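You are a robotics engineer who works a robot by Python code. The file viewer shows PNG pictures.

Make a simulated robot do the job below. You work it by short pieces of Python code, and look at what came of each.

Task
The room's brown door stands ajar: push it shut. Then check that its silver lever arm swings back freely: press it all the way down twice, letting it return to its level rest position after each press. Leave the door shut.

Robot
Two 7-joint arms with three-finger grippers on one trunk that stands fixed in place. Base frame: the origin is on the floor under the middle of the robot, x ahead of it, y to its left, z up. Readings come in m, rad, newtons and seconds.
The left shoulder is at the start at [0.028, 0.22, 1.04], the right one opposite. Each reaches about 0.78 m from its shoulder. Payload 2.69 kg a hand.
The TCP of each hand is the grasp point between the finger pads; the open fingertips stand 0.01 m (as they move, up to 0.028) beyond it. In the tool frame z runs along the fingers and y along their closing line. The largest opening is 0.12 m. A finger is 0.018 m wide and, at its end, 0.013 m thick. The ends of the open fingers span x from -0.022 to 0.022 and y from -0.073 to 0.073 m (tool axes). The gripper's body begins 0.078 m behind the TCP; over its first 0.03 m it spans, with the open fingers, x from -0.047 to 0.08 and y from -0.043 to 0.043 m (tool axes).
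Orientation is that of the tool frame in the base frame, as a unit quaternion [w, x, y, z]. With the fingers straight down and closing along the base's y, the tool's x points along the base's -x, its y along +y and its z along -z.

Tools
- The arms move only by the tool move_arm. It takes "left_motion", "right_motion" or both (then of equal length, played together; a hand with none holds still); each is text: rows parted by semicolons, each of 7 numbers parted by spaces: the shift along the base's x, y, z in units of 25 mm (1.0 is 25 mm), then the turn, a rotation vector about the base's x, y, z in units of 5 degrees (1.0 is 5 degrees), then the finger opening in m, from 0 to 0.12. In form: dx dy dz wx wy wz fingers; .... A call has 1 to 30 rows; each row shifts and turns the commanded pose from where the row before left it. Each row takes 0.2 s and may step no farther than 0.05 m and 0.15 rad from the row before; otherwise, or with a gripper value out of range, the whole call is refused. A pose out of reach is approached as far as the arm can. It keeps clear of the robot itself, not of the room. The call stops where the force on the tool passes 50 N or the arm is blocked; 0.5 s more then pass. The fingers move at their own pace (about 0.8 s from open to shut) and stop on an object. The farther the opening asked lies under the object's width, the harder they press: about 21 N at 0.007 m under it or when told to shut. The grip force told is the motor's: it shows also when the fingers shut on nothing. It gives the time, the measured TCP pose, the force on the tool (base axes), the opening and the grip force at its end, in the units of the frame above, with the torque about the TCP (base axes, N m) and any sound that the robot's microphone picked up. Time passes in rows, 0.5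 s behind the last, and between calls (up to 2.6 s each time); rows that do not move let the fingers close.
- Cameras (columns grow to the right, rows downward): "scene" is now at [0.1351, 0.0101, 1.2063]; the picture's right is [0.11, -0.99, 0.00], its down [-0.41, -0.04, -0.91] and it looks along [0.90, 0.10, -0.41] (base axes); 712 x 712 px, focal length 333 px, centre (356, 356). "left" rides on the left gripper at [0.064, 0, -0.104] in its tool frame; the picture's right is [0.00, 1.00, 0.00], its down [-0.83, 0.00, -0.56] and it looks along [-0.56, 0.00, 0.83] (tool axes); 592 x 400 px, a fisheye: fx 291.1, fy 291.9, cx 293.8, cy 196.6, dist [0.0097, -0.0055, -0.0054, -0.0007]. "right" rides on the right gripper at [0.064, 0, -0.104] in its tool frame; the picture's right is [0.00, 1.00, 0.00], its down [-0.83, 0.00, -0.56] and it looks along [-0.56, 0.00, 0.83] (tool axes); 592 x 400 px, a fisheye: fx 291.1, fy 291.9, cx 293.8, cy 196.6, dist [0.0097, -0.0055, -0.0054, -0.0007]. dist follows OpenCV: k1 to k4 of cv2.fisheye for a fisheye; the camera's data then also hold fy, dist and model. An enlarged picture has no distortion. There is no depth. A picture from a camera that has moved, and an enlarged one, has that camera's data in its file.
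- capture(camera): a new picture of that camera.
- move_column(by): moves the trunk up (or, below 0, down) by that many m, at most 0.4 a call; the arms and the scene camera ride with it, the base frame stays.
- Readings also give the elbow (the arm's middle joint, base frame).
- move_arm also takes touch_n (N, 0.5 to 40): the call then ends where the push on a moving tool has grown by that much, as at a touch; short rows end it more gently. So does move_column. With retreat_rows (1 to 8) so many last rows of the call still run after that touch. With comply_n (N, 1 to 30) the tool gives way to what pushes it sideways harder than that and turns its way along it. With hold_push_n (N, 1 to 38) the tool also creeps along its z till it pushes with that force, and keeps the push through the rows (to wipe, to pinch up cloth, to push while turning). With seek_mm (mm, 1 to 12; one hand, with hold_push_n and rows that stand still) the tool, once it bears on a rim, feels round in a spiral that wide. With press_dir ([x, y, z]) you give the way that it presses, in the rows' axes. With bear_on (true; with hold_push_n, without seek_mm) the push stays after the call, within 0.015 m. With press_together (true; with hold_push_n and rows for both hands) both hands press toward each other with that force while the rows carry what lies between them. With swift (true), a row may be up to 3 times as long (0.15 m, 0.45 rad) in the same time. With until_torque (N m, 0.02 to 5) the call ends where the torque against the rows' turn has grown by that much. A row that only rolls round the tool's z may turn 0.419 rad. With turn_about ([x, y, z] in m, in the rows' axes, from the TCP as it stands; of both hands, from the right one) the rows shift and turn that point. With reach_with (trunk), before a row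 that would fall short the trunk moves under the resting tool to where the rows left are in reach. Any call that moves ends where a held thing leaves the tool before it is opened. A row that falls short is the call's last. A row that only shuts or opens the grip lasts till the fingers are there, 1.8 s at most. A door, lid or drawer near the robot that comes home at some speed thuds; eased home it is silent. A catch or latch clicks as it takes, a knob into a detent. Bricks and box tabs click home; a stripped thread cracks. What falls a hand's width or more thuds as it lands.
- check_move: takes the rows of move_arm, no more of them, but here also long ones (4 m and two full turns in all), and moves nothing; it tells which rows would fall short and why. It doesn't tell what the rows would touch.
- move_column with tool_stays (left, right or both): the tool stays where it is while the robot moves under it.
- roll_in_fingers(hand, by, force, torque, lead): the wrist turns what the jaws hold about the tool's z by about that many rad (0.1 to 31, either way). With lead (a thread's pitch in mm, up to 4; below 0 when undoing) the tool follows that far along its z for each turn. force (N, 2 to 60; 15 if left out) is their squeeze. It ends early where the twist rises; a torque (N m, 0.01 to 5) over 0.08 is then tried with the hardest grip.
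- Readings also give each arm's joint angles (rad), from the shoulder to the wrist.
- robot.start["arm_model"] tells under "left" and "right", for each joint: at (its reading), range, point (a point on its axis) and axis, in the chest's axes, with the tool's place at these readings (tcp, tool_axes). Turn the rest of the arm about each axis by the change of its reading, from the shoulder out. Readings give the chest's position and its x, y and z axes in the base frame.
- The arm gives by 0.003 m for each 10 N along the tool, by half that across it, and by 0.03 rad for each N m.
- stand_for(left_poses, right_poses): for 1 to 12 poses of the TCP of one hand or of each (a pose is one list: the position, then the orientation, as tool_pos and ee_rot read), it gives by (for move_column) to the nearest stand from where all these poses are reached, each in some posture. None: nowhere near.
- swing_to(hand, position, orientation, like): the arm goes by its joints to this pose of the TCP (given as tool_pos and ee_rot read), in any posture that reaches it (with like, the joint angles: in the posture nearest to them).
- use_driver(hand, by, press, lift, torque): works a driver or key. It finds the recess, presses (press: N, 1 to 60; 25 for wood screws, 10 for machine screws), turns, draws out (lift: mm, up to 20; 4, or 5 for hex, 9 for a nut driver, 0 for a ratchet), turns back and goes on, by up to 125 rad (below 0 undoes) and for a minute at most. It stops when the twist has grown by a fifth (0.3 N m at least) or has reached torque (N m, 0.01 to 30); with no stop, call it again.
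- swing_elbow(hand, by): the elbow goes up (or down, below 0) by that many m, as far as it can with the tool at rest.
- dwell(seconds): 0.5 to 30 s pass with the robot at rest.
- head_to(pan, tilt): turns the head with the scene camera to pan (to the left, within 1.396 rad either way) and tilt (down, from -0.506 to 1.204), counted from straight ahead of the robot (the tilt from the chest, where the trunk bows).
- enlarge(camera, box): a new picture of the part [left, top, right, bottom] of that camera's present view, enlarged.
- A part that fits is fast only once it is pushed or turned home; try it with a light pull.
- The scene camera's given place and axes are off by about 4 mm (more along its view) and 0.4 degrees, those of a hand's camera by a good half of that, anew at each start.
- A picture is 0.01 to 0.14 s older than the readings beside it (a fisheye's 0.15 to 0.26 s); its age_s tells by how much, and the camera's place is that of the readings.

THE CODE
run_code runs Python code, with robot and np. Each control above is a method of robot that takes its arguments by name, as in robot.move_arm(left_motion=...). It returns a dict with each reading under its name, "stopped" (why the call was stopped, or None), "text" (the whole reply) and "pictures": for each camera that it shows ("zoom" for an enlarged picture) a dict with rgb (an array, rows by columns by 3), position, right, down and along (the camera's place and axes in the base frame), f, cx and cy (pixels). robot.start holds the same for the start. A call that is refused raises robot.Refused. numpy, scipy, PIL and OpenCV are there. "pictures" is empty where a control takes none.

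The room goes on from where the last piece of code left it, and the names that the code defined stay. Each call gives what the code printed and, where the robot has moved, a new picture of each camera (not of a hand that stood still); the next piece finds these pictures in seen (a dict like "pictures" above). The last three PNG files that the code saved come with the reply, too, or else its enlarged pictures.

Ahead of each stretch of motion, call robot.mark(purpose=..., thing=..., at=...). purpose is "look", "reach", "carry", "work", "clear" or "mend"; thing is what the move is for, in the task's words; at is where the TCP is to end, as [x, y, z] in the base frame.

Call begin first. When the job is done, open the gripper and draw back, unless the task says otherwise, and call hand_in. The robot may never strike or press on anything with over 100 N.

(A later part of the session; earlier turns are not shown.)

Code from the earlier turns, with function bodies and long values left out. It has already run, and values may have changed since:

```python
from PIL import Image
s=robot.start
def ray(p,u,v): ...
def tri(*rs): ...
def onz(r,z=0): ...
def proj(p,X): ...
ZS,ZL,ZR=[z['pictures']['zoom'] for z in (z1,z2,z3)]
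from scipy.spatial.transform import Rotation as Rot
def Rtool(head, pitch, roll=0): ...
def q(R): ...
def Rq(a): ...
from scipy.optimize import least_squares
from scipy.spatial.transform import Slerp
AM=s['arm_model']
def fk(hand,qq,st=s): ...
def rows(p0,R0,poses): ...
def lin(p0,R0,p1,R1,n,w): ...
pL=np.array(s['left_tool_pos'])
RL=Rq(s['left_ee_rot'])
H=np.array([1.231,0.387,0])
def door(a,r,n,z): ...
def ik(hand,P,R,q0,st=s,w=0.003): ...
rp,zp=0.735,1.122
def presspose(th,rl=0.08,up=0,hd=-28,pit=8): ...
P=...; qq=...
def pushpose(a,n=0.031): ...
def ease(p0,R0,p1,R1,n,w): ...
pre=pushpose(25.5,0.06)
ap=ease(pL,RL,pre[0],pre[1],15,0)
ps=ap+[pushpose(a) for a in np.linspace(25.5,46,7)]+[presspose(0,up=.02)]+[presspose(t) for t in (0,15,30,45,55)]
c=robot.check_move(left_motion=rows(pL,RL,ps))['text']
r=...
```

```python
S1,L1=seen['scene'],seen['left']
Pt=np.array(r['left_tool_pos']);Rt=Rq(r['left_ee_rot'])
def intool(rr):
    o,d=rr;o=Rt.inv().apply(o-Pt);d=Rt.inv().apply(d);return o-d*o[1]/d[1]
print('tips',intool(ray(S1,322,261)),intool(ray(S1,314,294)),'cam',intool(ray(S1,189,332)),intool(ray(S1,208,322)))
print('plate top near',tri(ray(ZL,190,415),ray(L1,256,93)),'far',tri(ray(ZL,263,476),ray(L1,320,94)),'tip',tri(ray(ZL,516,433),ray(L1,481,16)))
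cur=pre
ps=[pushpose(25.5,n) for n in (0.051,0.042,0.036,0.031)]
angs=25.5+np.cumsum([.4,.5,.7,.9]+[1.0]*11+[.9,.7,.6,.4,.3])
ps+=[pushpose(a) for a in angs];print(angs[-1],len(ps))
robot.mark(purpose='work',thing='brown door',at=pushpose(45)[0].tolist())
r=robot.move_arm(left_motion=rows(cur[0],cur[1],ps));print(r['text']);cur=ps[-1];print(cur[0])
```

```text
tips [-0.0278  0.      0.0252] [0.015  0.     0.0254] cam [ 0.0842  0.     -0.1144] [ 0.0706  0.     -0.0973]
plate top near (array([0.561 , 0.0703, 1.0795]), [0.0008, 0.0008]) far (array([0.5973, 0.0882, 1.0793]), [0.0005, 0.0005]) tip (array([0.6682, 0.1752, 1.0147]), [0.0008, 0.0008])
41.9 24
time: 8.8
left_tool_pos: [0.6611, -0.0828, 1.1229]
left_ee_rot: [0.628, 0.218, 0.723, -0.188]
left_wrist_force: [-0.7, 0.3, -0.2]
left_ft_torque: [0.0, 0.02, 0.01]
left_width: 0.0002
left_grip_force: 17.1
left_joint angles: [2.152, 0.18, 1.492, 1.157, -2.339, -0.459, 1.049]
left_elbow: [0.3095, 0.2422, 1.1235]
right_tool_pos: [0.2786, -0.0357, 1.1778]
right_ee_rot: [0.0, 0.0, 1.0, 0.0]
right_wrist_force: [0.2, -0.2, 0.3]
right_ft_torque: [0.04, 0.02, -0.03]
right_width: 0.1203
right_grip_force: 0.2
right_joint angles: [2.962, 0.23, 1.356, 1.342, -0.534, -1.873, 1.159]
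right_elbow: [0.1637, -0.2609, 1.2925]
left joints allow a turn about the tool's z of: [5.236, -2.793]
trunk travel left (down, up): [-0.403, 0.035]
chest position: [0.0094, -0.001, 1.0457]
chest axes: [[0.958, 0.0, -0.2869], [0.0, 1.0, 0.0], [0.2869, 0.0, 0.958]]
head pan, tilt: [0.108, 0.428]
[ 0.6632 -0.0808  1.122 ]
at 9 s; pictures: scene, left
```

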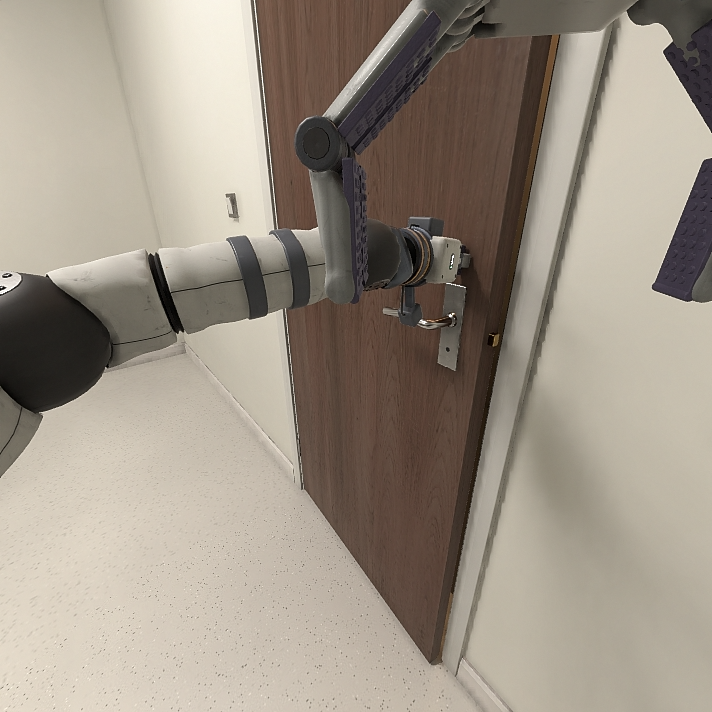

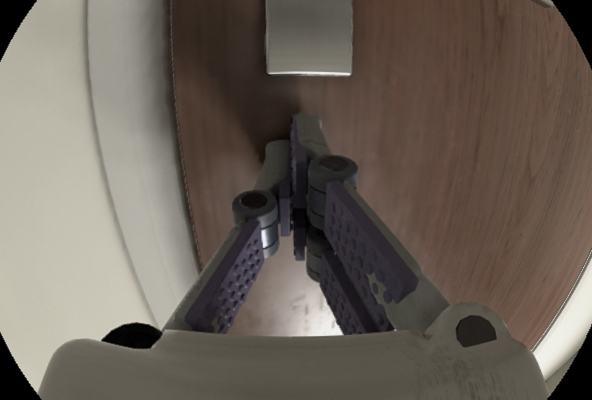

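```python
angs=41.9+np.cumsum([.3,.35,.35,.35,.35,.3,.25]+[.2]*11)
ps=[pushpose(a) for a in angs];print(angs[-1])
m=rows(cur[0],cur[1],ps)
print(robot.check_move(left_motion=m)['text'])
r=robot.move_arm(left_motion=m,touch_n=18);print(r['text'])
def indoor(P,a=45):
    a=np.radians(a);d=np.array(P)-H;return np.array([d@[-np.cos(a),-np.sin(a),0],d@[-np.sin(a),np.cos(a),0],d[2]])
print(indoor(r['left_tool_pos']))
```

```text
46.35
every row is in reach
time: 11.7
left_tool_pos: [0.6811, -0.1045, 1.1227]
left_ee_rot: [0.643, 0.2, 0.716, -0.183]
left_wrist_force: [-5.0, 4.0, -0.7]
left_ft_torque: [-0.02, -0.04, -0.02]
left_width: 0.0002
left_grip_force: 17.4
left_joint angles: [2.121, 0.042, 1.499, 0.96, -2.398, -0.426, 1.079]
left_elbow: [0.3101, 0.2037, 1.1123]
right_tool_pos: [0.2781, -0.0354, 1.178]
right_ee_rot: [0.0, 0.0, 1.0, 0.0]
right_wrist_force: [-0.1, 0.0, -0.1]
right_ft_torque: [0.01, 0.04, 0.01]
right_width: 0.1203
right_grip_force: 0.0
right_joint angles: [2.962, 0.23, 1.356, 1.342, -0.534, -1.873, 1.159]
right_elbow: [0.1637, -0.2609, 1.2925]
left joints allow a turn about the tool's z of: [5.411, -2.793]
trunk travel left (down, up): [-0.403, 0.035]
chest position: [0.0089, -0.0006, 1.0457]
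chest axes: [[0.9581, -0.0001, -0.2863], [0.0, 1.0, -0.0004], [0.2863, 0.0003, 0.9581]]
head pan, tilt: [0.108, 0.428]
stopped in row 12 (left hand): the force on the tool changed by as much as was asked; the commanded pose now lies on the row's line, as far along as the tool got
[0.7364 0.0413 1.1227]
at 12 s; pictures: scene, left
```

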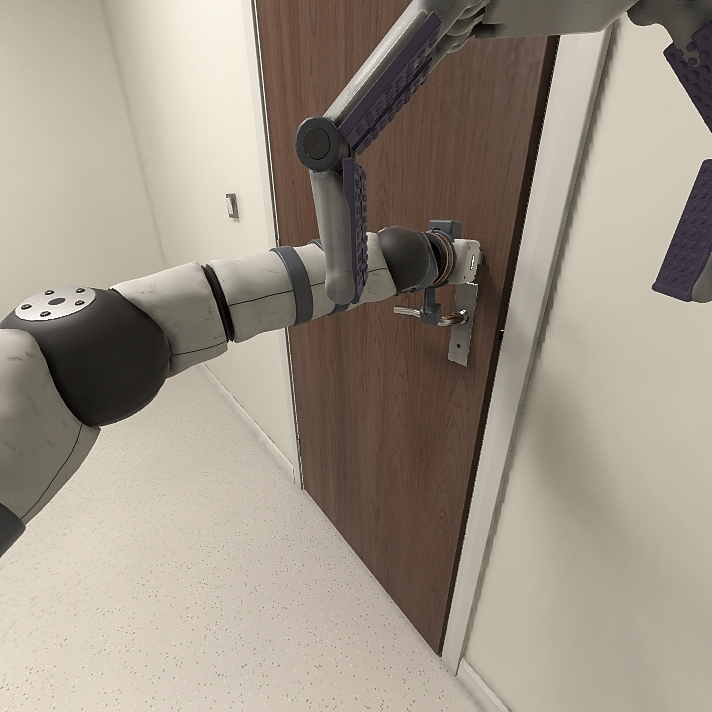

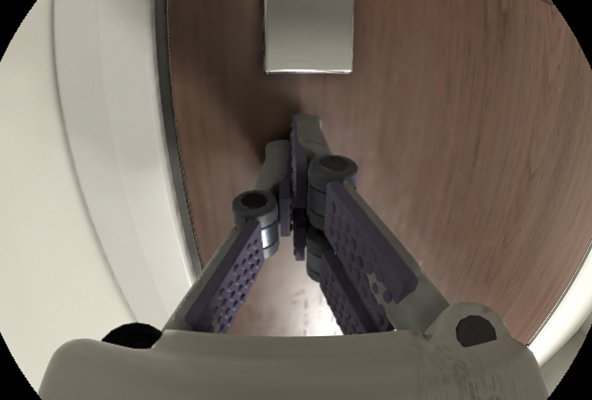

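```python
za=[robot.enlarge(camera='scene',box=b)['pictures']['zoom'] for b in ([445,275,565,395],[390,580,510,700])]
zb=robot.enlarge(camera='left',box=[90,0,270,180])['pictures']['zoom']
for i,p in enumerate(za+[zb]): Image.fromarray(p['rgb']).save(f'z{i}.png')
```

```text
at 12 s; pictures: z0.png, z1.png, z2.png
```

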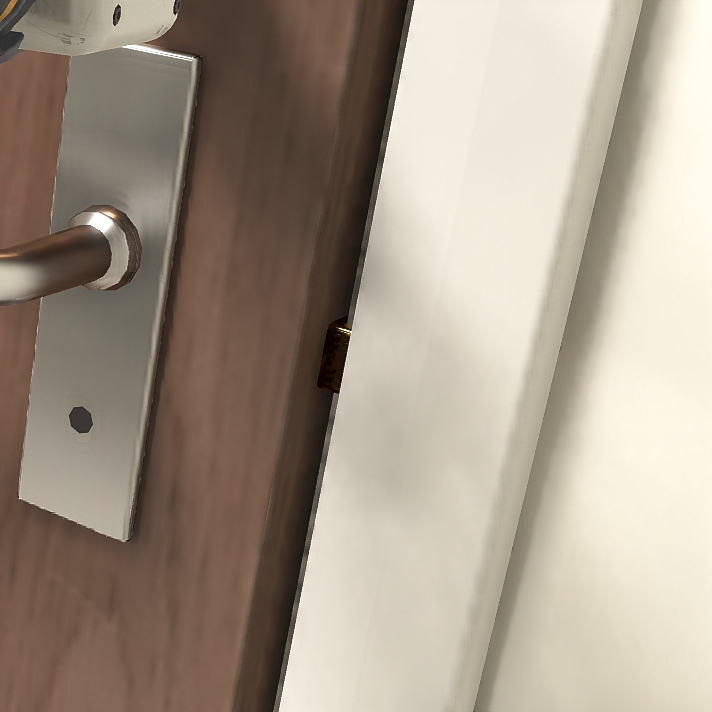

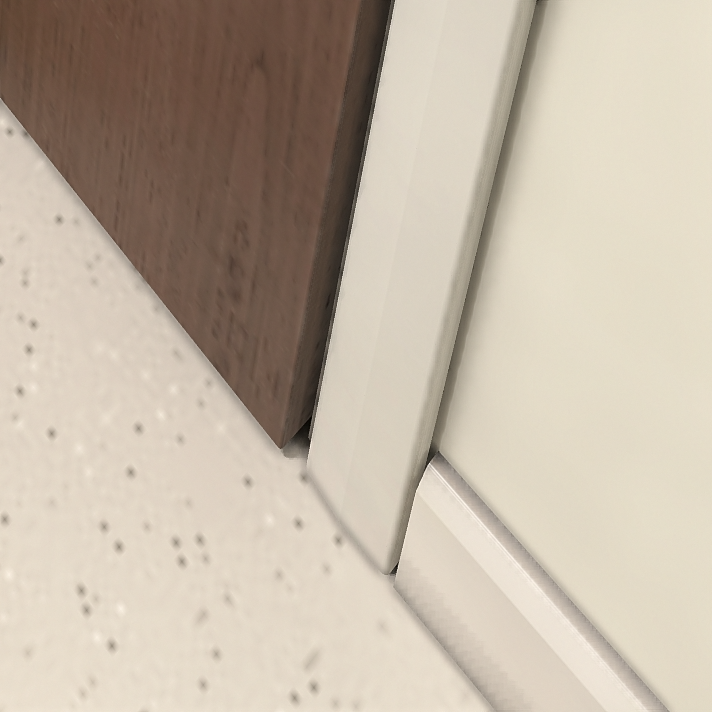

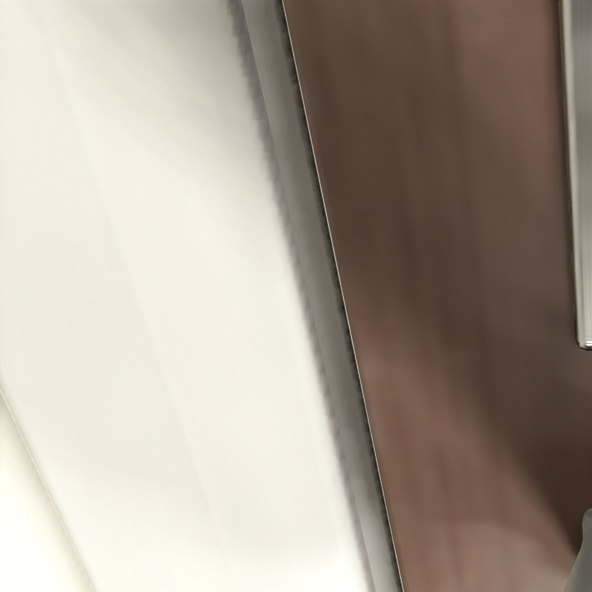

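```python
P0=np.array(r['left_tool_pos']);R0_=Rq(r['left_ee_rot'])
nn=np.array([-np.sin(np.pi/4),np.cos(np.pi/4),0])
R1_=Rot.from_rotvec([0,0,np.radians(1.5)])*R0_
ps=lin(P0,R0_,P0-0.030*nn,R1_,20,0)
m=rows(P0,R0_,ps)
c=robot.check_move(left_motion=m)['text'];print(c)
r=robot.move_arm(left_motion=m,touch_n=30);print(r['text'])
print(indoor(r['left_tool_pos']))
```

```text
every row is in reach
time: 14.3
left_tool_pos: [0.6857, -0.1088, 1.1231]
left_ee_rot: [0.644, 0.196, 0.718, -0.178]
left_wrist_force: [-9.3, 6.1, -0.9]
left_ft_torque: [-0.05, -0.09, -0.06]
left_width: 0.0002
left_grip_force: 17.2
left_joint angles: [2.126, 0.009, 1.482, 0.908, -2.368, -0.415, 1.063]
left_elbow: [0.3105, 0.1953, 1.1142]
right_tool_pos: [0.2767, -0.0367, 1.1776]
right_ee_rot: [0.0, 0.0, 1.0, 0.0]
right_wrist_force: [1.0, 0.5, -0.3]
right_ft_torque: [0.03, 0.01, 0.02]
right_width: 0.1203
right_grip_force: 0.1
right_joint angles: [2.962, 0.23, 1.356, 1.342, -0.534, -1.871, 1.159]
right_elbow: [0.1637, -0.2609, 1.2925]
left joints allow a turn about the tool's z of: [5.411, -2.618]
trunk travel left (down, up): [-0.403, 0.035]
chest position: [0.0079, 0.0009, 1.0449]
chest axes: [[0.9583, -0.0002, -0.2856], [0.0, 1.0, -0.0007], [0.2856, 0.0006, 0.9583]]
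head pan, tilt: [0.108, 0.428]
stopped in row 10 (left hand): the force on the tool changed by as much as was asked; the commanded pose now lies on the row's line, as far along as the tool got
[0.7362 0.035  1.1231]
at 14 s; pictures: scene, left
```

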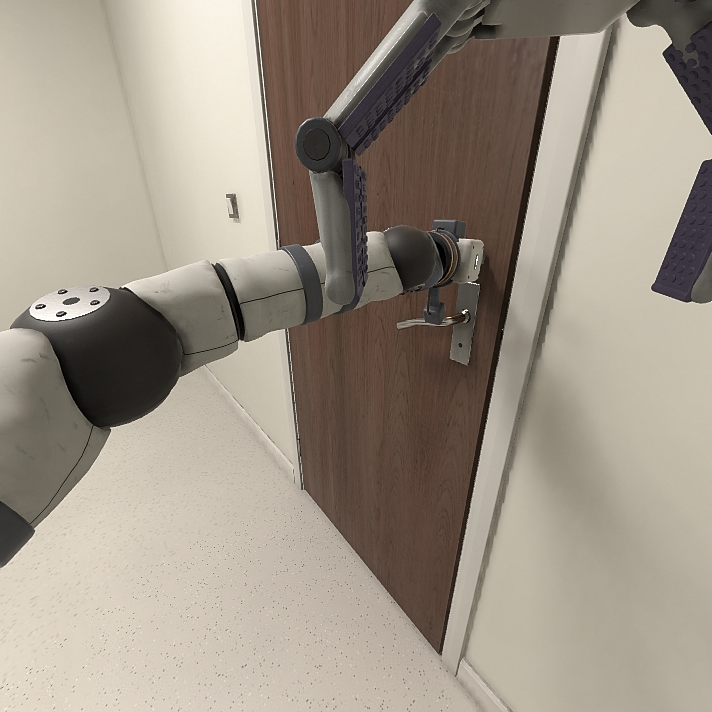

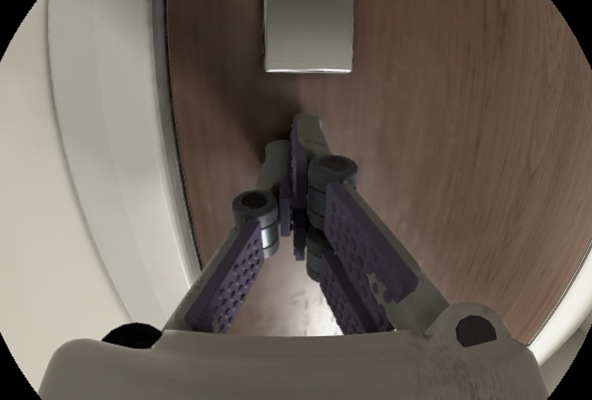

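```python
zc=[robot.enlarge(camera='scene',box=b)['pictures']['zoom'] for b in ([385,265,525,405],[390,580,510,700])]
for i,p in enumerate(zc): Image.fromarray(p['rgb']).save(f'y{i}.png')
def onplane(rr,n,a=45):
    o,d=rr;a=np.radians(a);N=np.array([-np.sin(a),np.cos(a),0]);return o+d*(n-(o-H)@N)/(d@N)
print(indoor(onplane(ray(seen['scene'],398,326),0.063)),indoor(onplane(ray(seen['scene'],443,322),0.063)))
```

```text
[0.6164 0.063  0.9923] [0.7191 0.063  1.0274]
at 14 s; pictures: y0.png, y1.png
```

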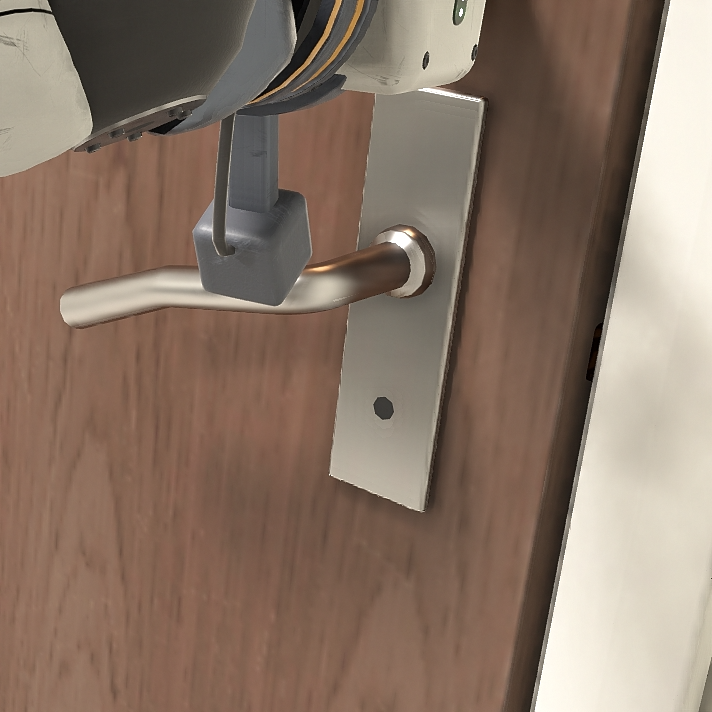

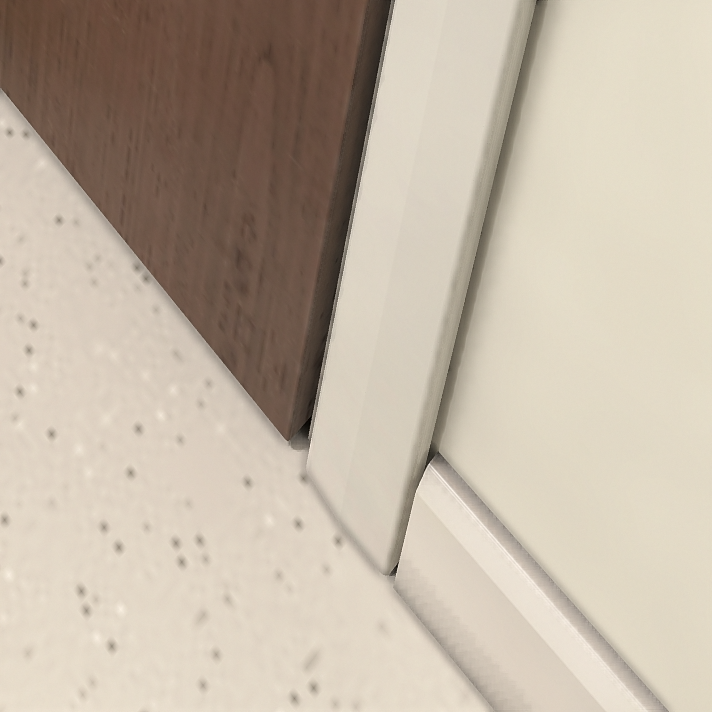

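```python
P0=np.array(r['left_tool_pos']);R0_=Rq(r['left_ee_rot'])
R1_=Rot.from_rotvec([0,0,np.radians(1.0)])*R0_
ps=lin(P0,R0_,P0-0.020*nn,R1_,10,0)
m=rows(P0,R0_,ps)
c=robot.check_move(left_motion=m)['text'];print(c)
r=robot.move_arm(left_motion=m,touch_n=38);print(r['text'])
print(indoor(r['left_tool_pos']))
```

```text
every row is in reach
time: 17.1
left_tool_pos: [0.6942, -0.1165, 1.1232]
left_ee_rot: [0.648, 0.193, 0.716, -0.172]
left_wrist_force: [-14.4, 10.2, -0.8]
left_ft_torque: [-0.01, -0.11, -0.12]
left_width: 0.0002
left_grip_force: 17.6
left_joint angles: [2.126, -0.077, 1.452, 0.761, -2.302, -0.372, 1.011]
left_elbow: [0.3088, 0.1714, 1.1114]
right_tool_pos: [0.2776, -0.0349, 1.1791]
right_ee_rot: [0.001, 0.0, 1.0, -0.001]
right_wrist_force: [1.2, -0.4, -0.3]
right_ft_torque: [0.0, 0.02, -0.01]
right_width: 0.1203
right_grip_force: 0.0
right_joint angles: [2.962, 0.23, 1.356, 1.342, -0.534, -1.871, 1.159]
right_elbow: [0.1637, -0.2609, 1.2925]
left joints allow a turn about the tool's z of: [5.585, -2.618]
trunk travel left (down, up): [-0.403, 0.035]
chest position: [0.0079, 0.0005, 1.0458]
chest axes: [[0.9585, -0.0003, -0.285], [0.0, 1.0, -0.0011], [0.285, 0.0011, 0.9585]]
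head pan, tilt: [0.108, 0.428]
heard: click, thud
stopped in row 10 (left hand): the force on the tool changed by as much as was asked; the commanded pose now lies on the row's line, as far along as the tool got
[0.7356 0.0235 1.1232]
at 17 s; pictures: scene, left
```

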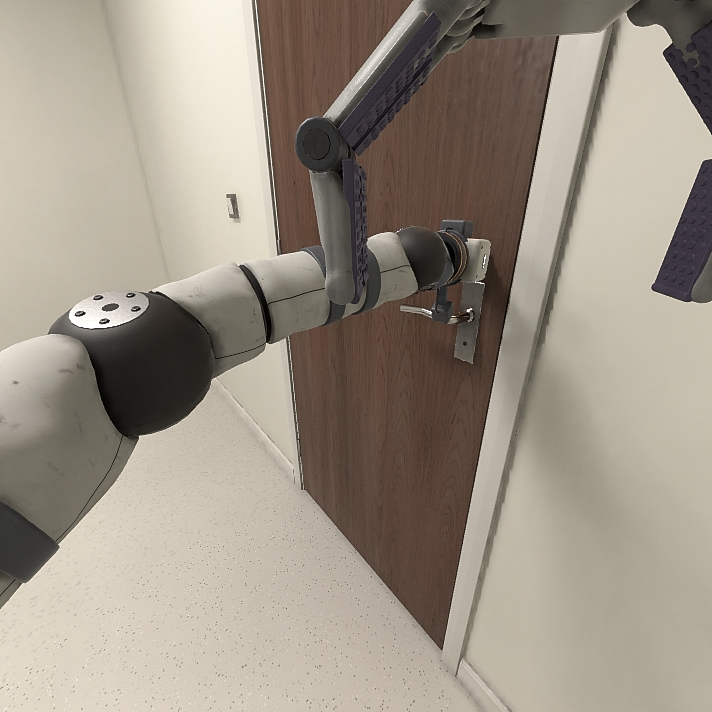

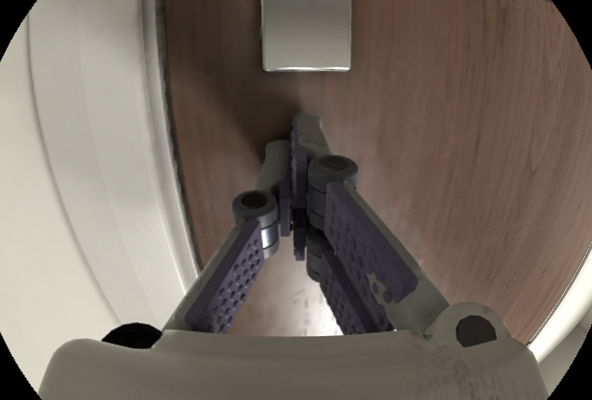

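```python
Sshut=seen['scene']
ref=robot.enlarge(camera='scene',box=[390,580,510,700])['pictures']['zoom'];Image.fromarray(ref['rgb']).save('ref.png')
P0=np.array(r['left_tool_pos']);R0_=Rq(r['left_ee_rot'])
rs,zl_,rl=0.721,1.019,0.085
Rp=Rtool(-28,8)
Pa=door(45,rs-rl,0.056,zl_+0.031+0.017)
c1=P0+0.04*nn;c2=Pa+[0,0,0.04]
sl=Slerp([0,1],Rot.concatenate([R0_,Rp]))
ts=np.linspace(0,1,9)[1:];ts=0.5*ts+0.5*(3*ts**2-2*ts**3)
ps=[((1-t)**3*P0+3*(1-t)**2*t*c1+3*(1-t)*t*t*c2+t**3*Pa,sl(min(t,1)),0) for t in ts]
def presspose(th,n=0.056):
    t=np.radians(th)
    return door(45,rs-rl*np.cos(t)-0.009*np.sin(t),n,zl_+0.022+0.009*np.cos(t)-rl*np.sin(t)),Rp,0
c=robot.check_move(left_motion=rows(P0,R0_,ps+[presspose(t) for t in range(0,61,10)]))['text'];print(c)
if c.startswith('every'):
    robot.mark(purpose='reach',thing='silver lever arm',at=Pa.tolist())
    r=robot.move_arm(left_motion=rows(P0,R0_,ps));print(r['text']);print(indoor(r['left_tool_pos']))
```

```text
every row is in reach
time: 19.3
left_tool_pos: [0.747, -0.0264, 1.0659]
left_ee_rot: [0.636, 0.178, 0.734, -0.158]
left_wrist_force: [-0.4, 0.0, 0.1]
left_ft_torque: [-0.01, -0.03, 0.02]
left_width: 0.0002
left_grip_force: 17.2
left_joint angles: [2.065, 0.04, 1.285, 0.677, -1.979, -0.18, 0.766]
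left_elbow: [0.3151, 0.2035, 1.0922]
right_tool_pos: [0.2781, -0.0367, 1.1776]
right_ee_rot: [0.0, 0.0, 1.0, 0.0]
right_wrist_force: [0.1, 0.6, 0.4]
right_ft_torque: [0.0, 0.02, -0.01]
right_width: 0.1203
right_grip_force: 0.0
right_joint angles: [2.962, 0.23, 1.356, 1.34, -0.534, -1.871, 1.159]
right_elbow: [0.1637, -0.2609, 1.2925]
left joints allow a turn about the tool's z of: [5.061, -2.967]
trunk travel left (down, up): [-0.403, 0.035]
chest position: [0.0105, 0.0006, 1.045]
chest axes: [[0.958, 0.0, -0.2868], [0.0, 1.0, 0.0], [0.2868, 0.0, 0.958]]
head pan, tilt: [0.108, 0.428]
[0.6346 0.0499 1.0659]
at 19 s; pictures: scene, left, ref.png
```

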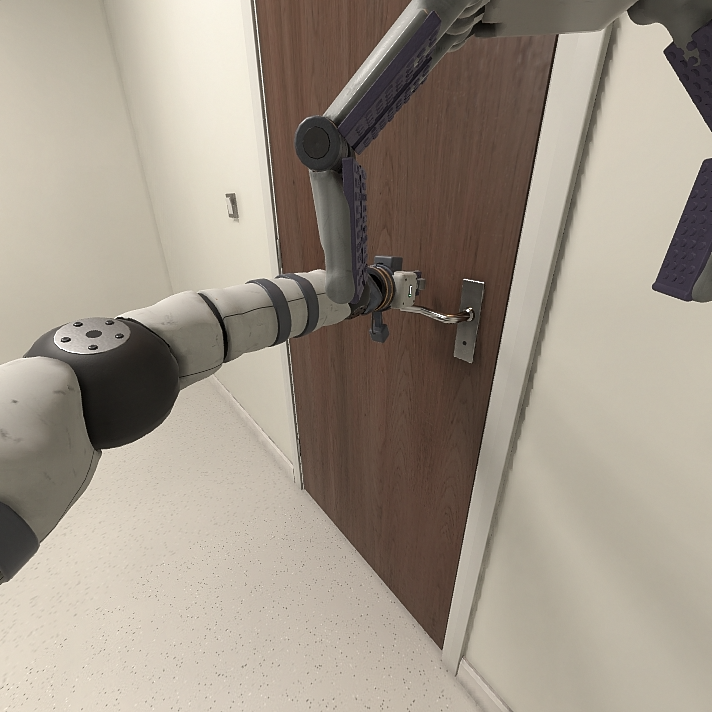

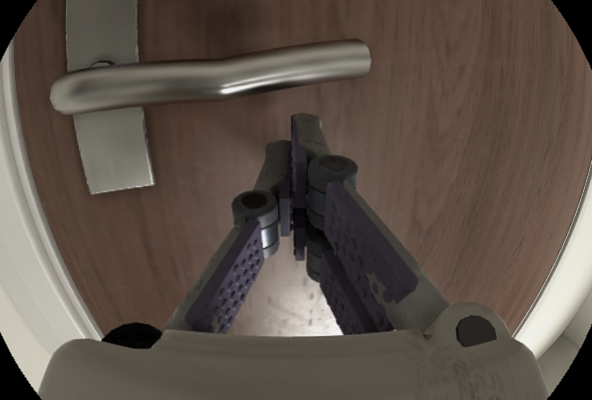

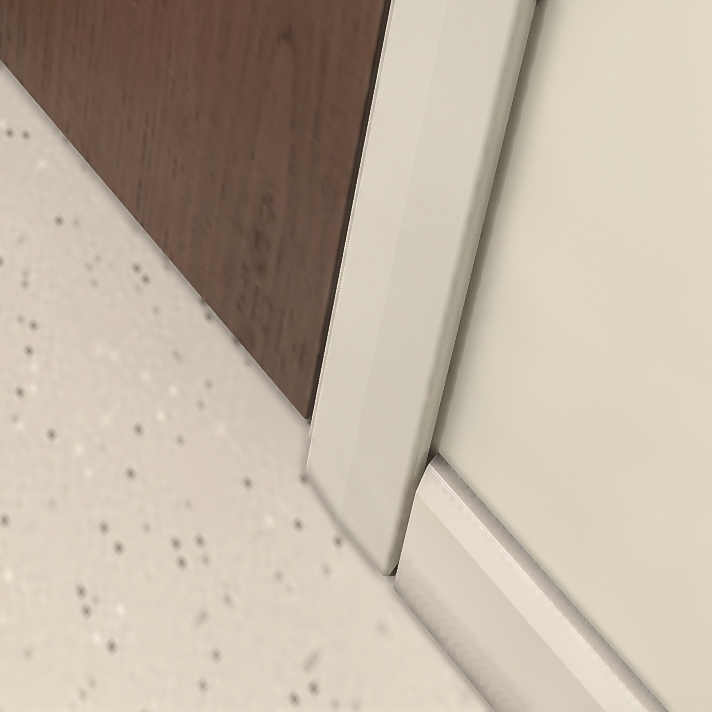

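```python
L2,S2=seen['left'],seen['scene']
for nm,uv in dict(pt_near=(91,193),pt_far=(154,185)).items():
    print(nm,indoor(onz(ray(L2,*uv),1.0795)),indoor(onplane(ray(L2,*uv),0.0)))
for nm,uv,n in (('bend',(68,94),.053),('kink',(222,79),.055),('mid',(300,64),.05),('tip',(366,58),.047),('midtop',(300,84),.05),('midbot',(300,44),.05)):
    print(nm,indoor(onplane(ray(L2,*uv),n)))
print('tip in door frame',indoor(tri(ray(ZL,516,433),ray(L1,481,16))[0],25.5),'plate',indoor([0.561,0.0703,1.0795],25.5),indoor([0.5973,0.0882,1.0793],25.5))
print('kink',indoor(onz(ray(ZL,462,368),1.017),25.5),'bend',indoor(onz(ray(ZL,392,281),1.017),25.5))
zd=[robot.enlarge(camera='scene',box=b)['pictures']['zoom'] for b in ([370,250,510,390],[390,580,510,700])]
for i,p in enumerate(zd): Image.fromarray(p['rgb']).save(f'y{i}.png')
```

```text
pt_near [ 0.7443 -0.0034  1.0795] [ 0.7427 -0.      1.0782]
pt_far [ 0.7031 -0.0013  1.0795] [ 0.7028 -0.      1.079 ]
bend [0.7193 0.053  1.0201]
kink [0.6631 0.055  1.023 ]
mid [0.634  0.05   1.0187]
tip [0.604  0.047  1.0149]
midtop [0.6339 0.05   1.0263]
midbot [0.634 0.05  1.011]
tip in door frame [0.5992 0.0512 1.0147] plate [0.7411 0.0026 1.0795] [0.7006 0.0031 1.0793]
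kink [0.6549 0.0532 1.017 ] bend [0.7145 0.0549 1.017 ]
at 19 s; pictures: y0.png, y1.png
```

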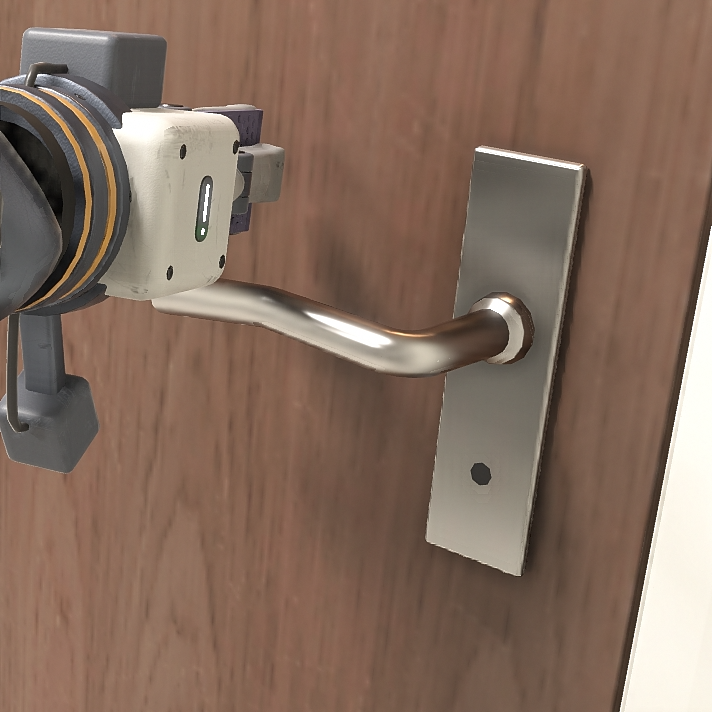

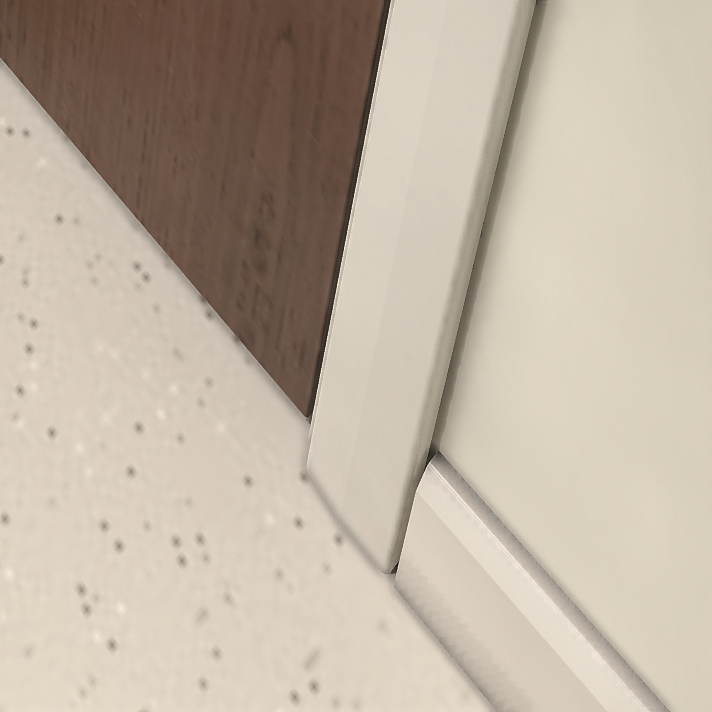

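```python
rs,zl_,rl=0.723,1.019,0.088
Ptop=np.array(r['left_tool_pos']);Rtop=Rq(r['left_ee_rot'])
def pp(th):
    t=np.radians(th)
    return door(45,rs-rl*np.cos(t)-0.008*np.sin(t),0.053-0.002*min(th,40)/40,zl_+0.022+0.008*np.cos(t)-rl*np.sin(t)),Rtop,0
ps=lin(Ptop,Rtop,pp(0)[0],Rtop,4,0)+[pp(t) for t in list(np.arange(3,25,3))+list(np.arange(26,57,2))]
m=rows(Ptop,Rtop,ps)
c=robot.check_move(left_motion=m)['text'];print(len(ps),c)
if c.startswith('every'):
    robot.mark(purpose='work',thing='silver lever arm',at=pp(40)[0].tolist())
    r=robot.move_arm(left_motion=m,touch_n=26);print(r['text']);print(indoor(r['left_tool_pos']))
```

```text
28 every row is in reach
time: 24.8
left_tool_pos: [0.7357, -0.0346, 0.9922]
left_ee_rot: [0.64, 0.177, 0.732, -0.154]
left_wrist_force: [1.3, 3.9, 1.5]
left_ft_torque: [0.06, -0.05, 0.04]
left_width: 0.0002
left_grip_force: 14.7
left_joint angles: [1.796, 0.101, 1.649, 0.827, -2.709, -0.286, 1.056]
left_elbow: [0.3197, 0.2221, 1.0186]
right_tool_pos: [0.278, -0.036, 1.1779]
right_ee_rot: [0.0, 0.0, 1.0, 0.0]
right_wrist_force: [-0.3, 0.5, 0.1]
right_ft_torque: [0.02, 0.0, 0.01]
right_width: 0.1203
right_grip_force: 0.1
right_joint angles: [2.964, 0.229, 1.356, 1.339, -0.534, -1.873, 1.157]
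right_elbow: [0.1664, -0.26, 1.2949]
left joints allow a turn about the tool's z of: [4.538, -2.967]
trunk travel left (down, up): [-0.403, 0.034]
chest position: [0.0108, 0.0009, 1.0446]
chest axes: [[0.9576, -0.0001, -0.2881], [0.0, 1.0, -0.0003], [0.2881, 0.0003, 0.9576]]
head pan, tilt: [0.108, 0.428]
stopped in row 25 (left hand): the force on the tool changed by as much as was asked; the commanded pose now lies on the row's line, as far along as the tool got
[0.6483 0.0521 0.9922]
at 25 s; pictures: scene, left
```

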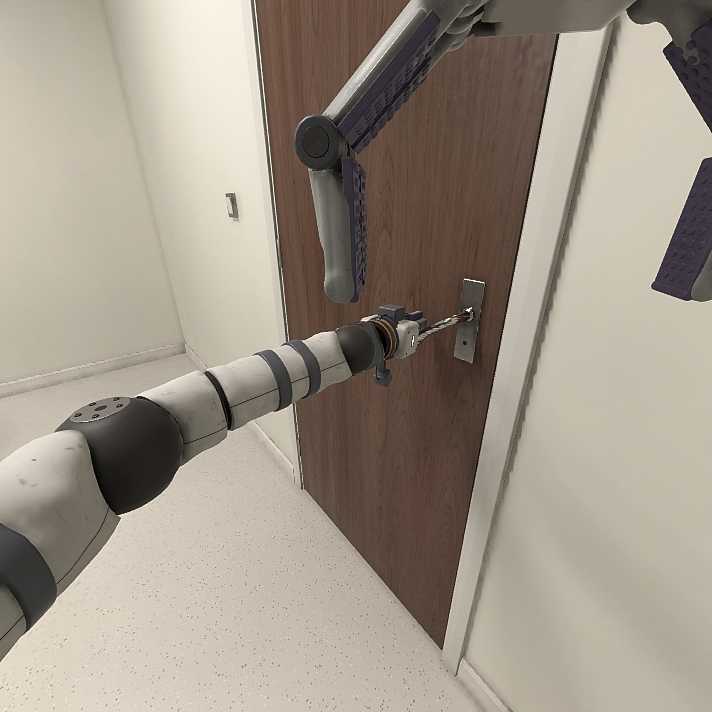

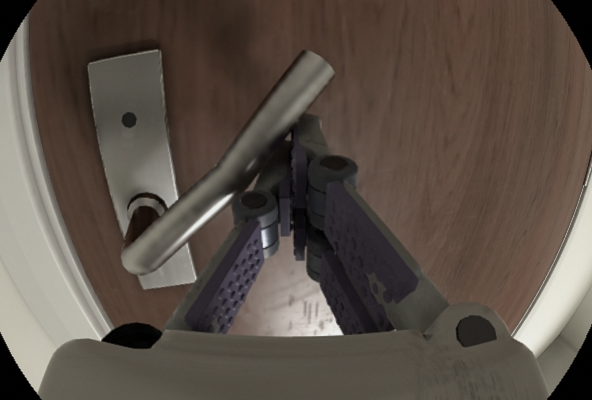

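```python
def ang(p,uv,n=0.047):
    d=indoor(onplane(ray(p,*uv),n));return np.degrees(np.arctan2(zl_-d[2],rs-d[0])),np.hypot(zl_-d[2],rs-d[0])
print('rest',ang(L2,(366,58)),'pressed',ang(seen['left'],(319,64)))
Pb=np.array(r['left_tool_pos'])
Pup=pp(0)[0]+[0,0,0.014]
ps=[pp(t) for t in (34,29,23,16,9,2)]+[(pp(0)[0]+[0,0,0.007],Rtop,0),(Pup,Rtop,0)]
robot.mark(purpose='work',thing='silver lever arm',at=Pup.tolist())
r=robot.move_arm(left_motion=rows(Pb,Rtop,ps));print(r['text']);print(indoor(r['left_tool_pos']))
```

```text
rest (np.float64(1.9809200449947828), np.float64(0.11907850478695343)) pressed (np.float64(41.47972464304284), np.float64(0.11532376877466116))
time: 27.1
left_tool_pos: [0.7438, -0.026, 1.0628]
left_ee_rot: [0.636, 0.179, 0.734, -0.157]
left_wrist_force: [0.1, 0.5, -0.2]
left_ft_torque: [0.0, -0.04, -0.02]
left_width: 0.0002
left_grip_force: 16.9
left_joint angles: [2.053, 0.063, 1.321, 0.717, -2.096, -0.197, 0.841]
left_elbow: [0.3201, 0.2092, 1.085]
right_tool_pos: [0.2781, -0.0362, 1.1777]
right_ee_rot: [0.0, 0.0, 1.0, 0.0]
right_wrist_force: [0.6, 0.1, -0.5]
right_ft_torque: [0.01, 0.0, -0.01]
right_width: 0.1203
right_grip_force: 0.1
right_joint angles: [2.962, 0.229, 1.356, 1.34, -0.536, -1.871, 1.157]
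right_elbow: [0.1664, -0.26, 1.2949]
left joints allow a turn about the tool's z of: [5.061, -2.967]
trunk travel left (down, up): [-0.403, 0.034]
chest position: [0.0107, 0.0007, 1.0449]
chest axes: [[0.9579, 0.0, -0.287], [0.0, 1.0, -0.0001], [0.287, 0.0001, 0.9579]]
head pan, tilt: [0.108, 0.428]
heard: thud
[0.6365 0.0525 1.0628]
at 27 s; pictures: scene, left
```

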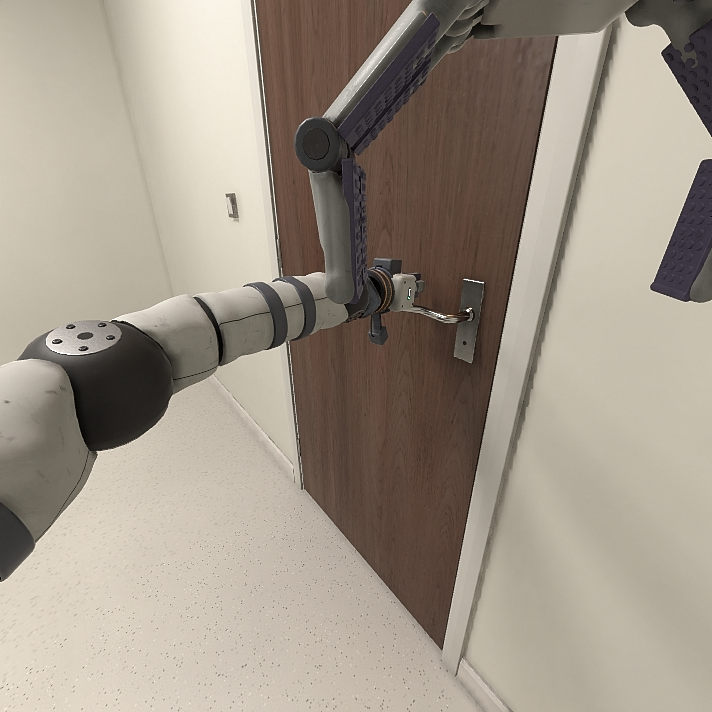

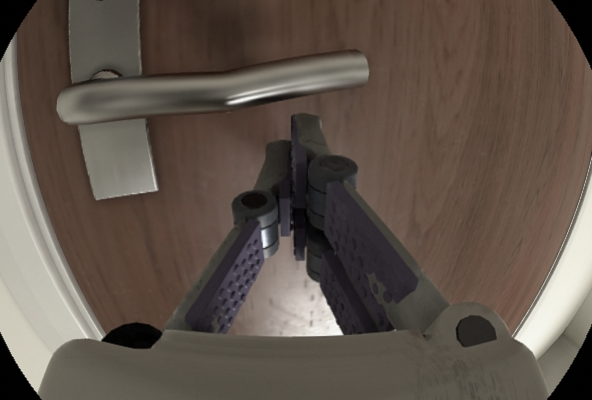

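```python
L3=seen['left']
print('rest',ang(L3,(364,68)))
for nm,uv in dict(pt_near=(95,199),pt_far=(158,190)).items():
    print(nm,indoor(onz(ray(L3,*uv),1.0795)))
p=robot.enlarge(camera='scene',box=[390,580,510,700])['pictures']['zoom'];Image.fromarray(p['rgb']).save('y1.png')
```

```text
rest (np.float64(1.871087283073437), np.float64(0.11968809701423837))
pt_near [ 0.7445 -0.0019  1.0795]
pt_far [ 0.703  -0.0013  1.0795]
at 27 s; pictures: y1.png
```

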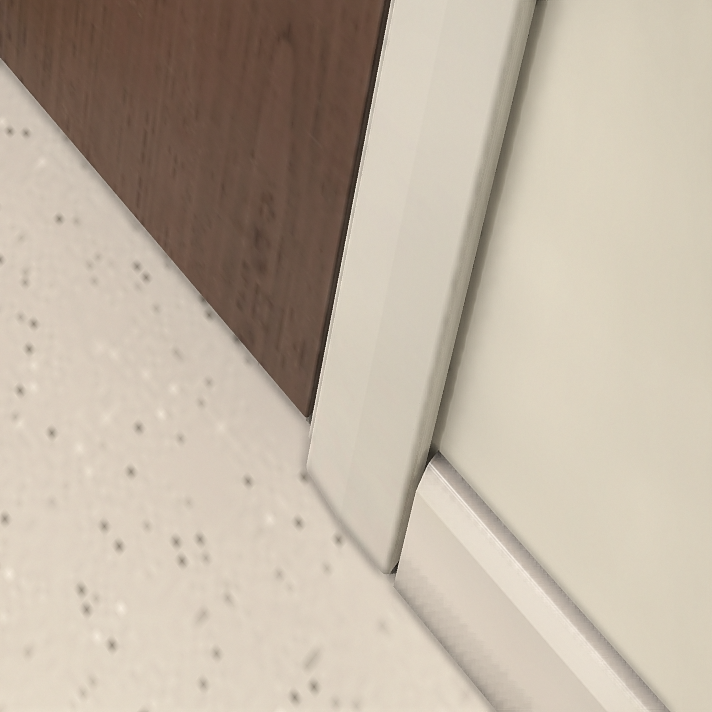

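```python
P0=np.array(r['left_tool_pos'])
ps=lin(P0,Rtop,pp(0)[0],Rtop,3,0)+[pp(t) for t in list(np.arange(3,31,3))+list(np.arange(32,53,2))]
robot.mark(purpose='work',thing='silver lever arm',at=Pb.tolist())
r=robot.move_arm(left_motion=rows(P0,Rtop,ps),touch_n=20);print(r['text']);print(indoor(r['left_tool_pos']))
```

```text
time: 32.0
left_tool_pos: [0.7356, -0.0347, 0.9926]
left_ee_rot: [0.638, 0.179, 0.733, -0.156]
left_wrist_force: [1.7, 1.2, 2.8]
left_ft_torque: [0.04, -0.07, -0.01]
left_width: 0.0002
left_grip_force: 15.2
left_joint angles: [1.803, 0.099, 1.637, 0.817, -2.681, -0.274, 1.042]
left_elbow: [0.321, 0.2178, 1.0208]
right_tool_pos: [0.278, -0.036, 1.1778]
right_ee_rot: [0.0, 0.0, 1.0, 0.0]
right_wrist_force: [0.0, 0.4, -0.5]
right_ft_torque: [-0.01, -0.01, 0.01]
right_width: 0.1203
right_grip_force: 0.0
right_joint angles: [2.962, 0.229, 1.356, 1.339, -0.534, -1.873, 1.157]
right_elbow: [0.1664, -0.26, 1.2949]
left joints allow a turn about the tool's z of: [4.538, -2.967]
trunk travel left (down, up): [-0.403, 0.034]
chest position: [0.0107, 0.0009, 1.0447]
chest axes: [[0.9577, -0.0001, -0.2876], [0.0, 1.0, -0.0003], [0.2876, 0.0003, 0.9577]]
head pan, tilt: [0.108, 0.428]
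stopped in row 22 (left hand): the force on the tool changed by as much as was asked; the commanded pose now lies on the row's line, as far along as the tool got
[0.6485 0.0521 0.9926]
at 32 s; pictures: scene, left
```

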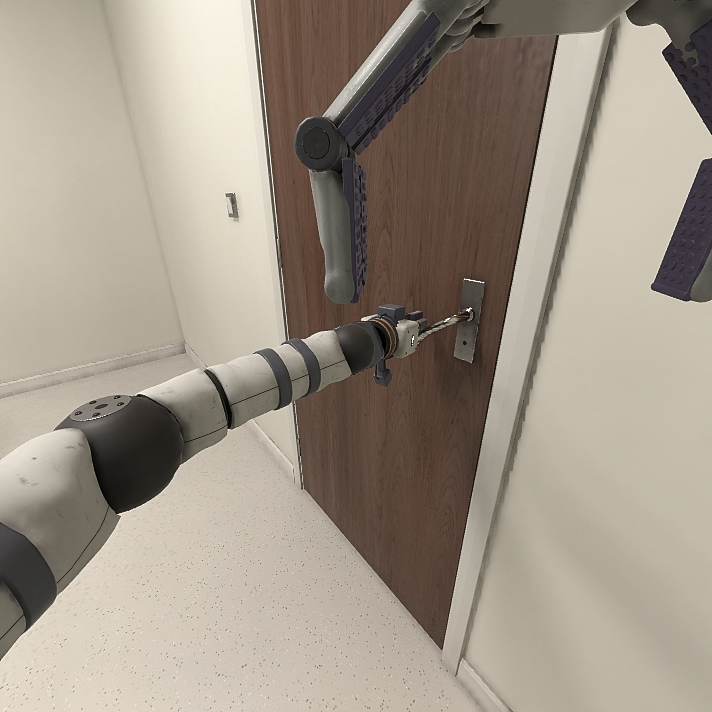

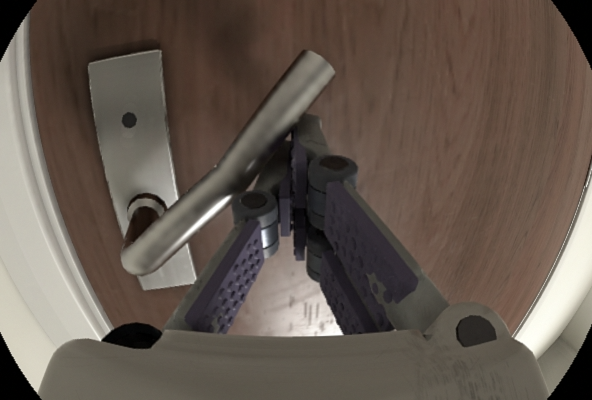

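```python
print('pressed',ang(seen['left'],(319,64)))
P0=np.array(r['left_tool_pos'])
ps=[pp(t) for t in (34,29,23,17,12,8,5,2.5,0)]+[(pp(0)[0]+[0,0,0.005],Rtop,0),(Pup,Rtop,0)]
robot.mark(purpose='work',thing='silver lever arm',at=Pup.tolist())
r=robot.move_arm(left_motion=rows(P0,Rtop,ps));print(r['text'][-200:],r['left_wrist_force'],indoor(r['left_tool_pos']))
Pe=np.array([0.60,0.10,1.10]);Re=Rtool(-27,20)
ps=ease(Pup,Rtop,Pe,Re,9,0.12);ps=[(p,R,0 if i<2 else 0.12) for i,(p,R,w) in enumerate(ps)]
m=rows(Pup,Rtop,ps)
c=robot.check_move(left_motion=m)['text'];print(c)
if c.startswith('every') and r['stopped'] is None and np.linalg.norm(r['left_wrist_force'])<2:
    robot.mark(purpose='clear',thing='silver lever arm',at=Pe.tolist())
    r=robot.move_arm(left_motion=m);print(r['text'])
ze=[robot.enlarge(camera='scene',box=b)['pictures']['zoom'] for b in ([370,250,510,390],[390,580,510,700])]
for i,p in enumerate(ze): Image.fromarray(p['rgb']).save(f'e{i}.png')
```

```text
pressed (np.float64(41.01075662302846), np.float64(0.11475643040512297))
nk travel left (down, up): [-0.403, 0.034]
chest position: [0.0107, 0.0006, 1.045]
chest axes: [[0.9579, 0.0, -0.287], [0.0, 1.0, 0.0], [0.287, 0.0, 0.9579]]
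head pan, tilt: [0.108, 0.428]
heard: thud [-0.5, -0.3, -0.5] [0.6365 0.0519 1.0621]
every row is in reach
time: 36.8
left_tool_pos: [0.6002, 0.0979, 1.0977]
left_ee_rot: [0.557, 0.191, 0.797, -0.134]
left_wrist_force: [0.9, -0.5, -0.3]
left_ft_torque: [0.05, 0.03, -0.04]
left_width: 0.1199
left_grip_force: 0.2
left_joint angles: [2.356, 0.733, 1.349, 1.712, -2.028, -0.628, 0.904]
left_elbow: [0.2384, 0.3958, 1.142]
right_tool_pos: [0.2781, -0.0363, 1.1777]
right_ee_rot: [0.0, 0.0, 1.0, 0.0]
right_wrist_force: [0.5, -0.2, 0.1]
right_ft_torque: [0.02, 0.01, 0.0]
right_width: 0.1203
right_grip_force: 0.0
right_joint angles: [2.96, 0.229, 1.354, 1.34, -0.534, -1.871, 1.157]
right_elbow: [0.1664, -0.26, 1.2949]
left joints allow a turn about the tool's z of: [5.236, -2.618]
trunk travel left (down, up): [-0.403, 0.034]
chest position: [0.0106, 0.0006, 1.045]
chest axes: [[0.958, 0.0, -0.2868], [0.0, 1.0, 0.0], [0.2868, 0.0, 0.958]]
head pan, tilt: [0.108, 0.428]
at 37 s; pictures: scene, left, e0.png, e1.png
```

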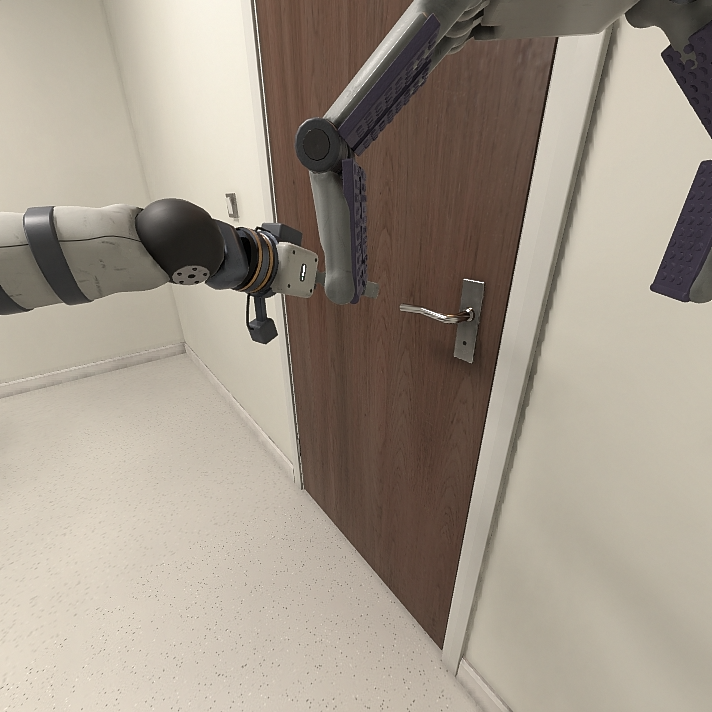

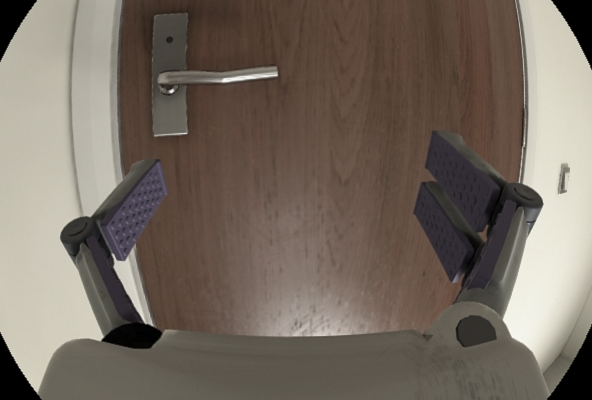

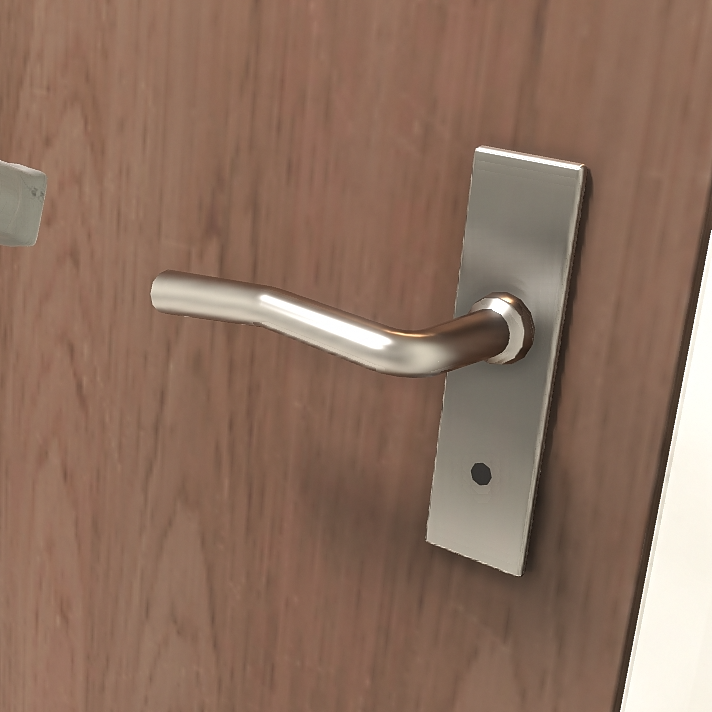

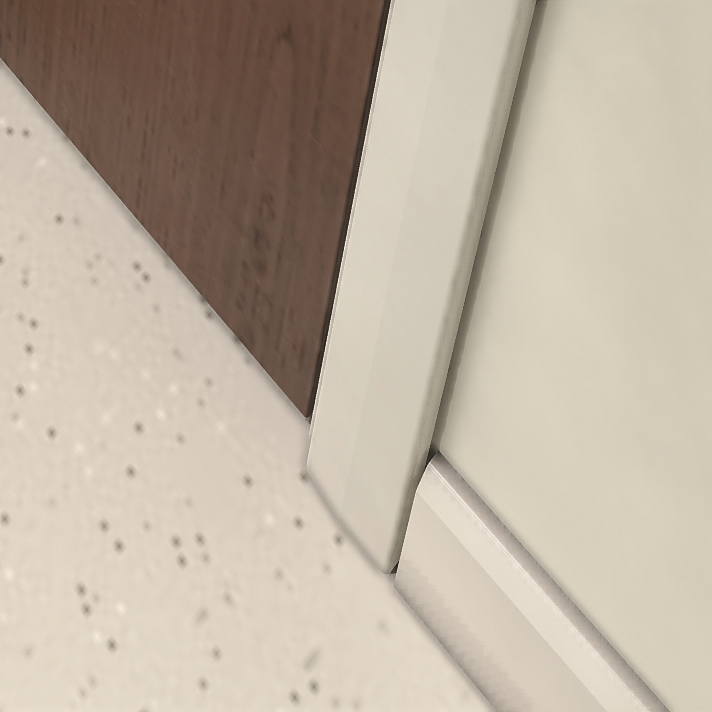

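Request:
hand_in()

```text
Handed in.
```

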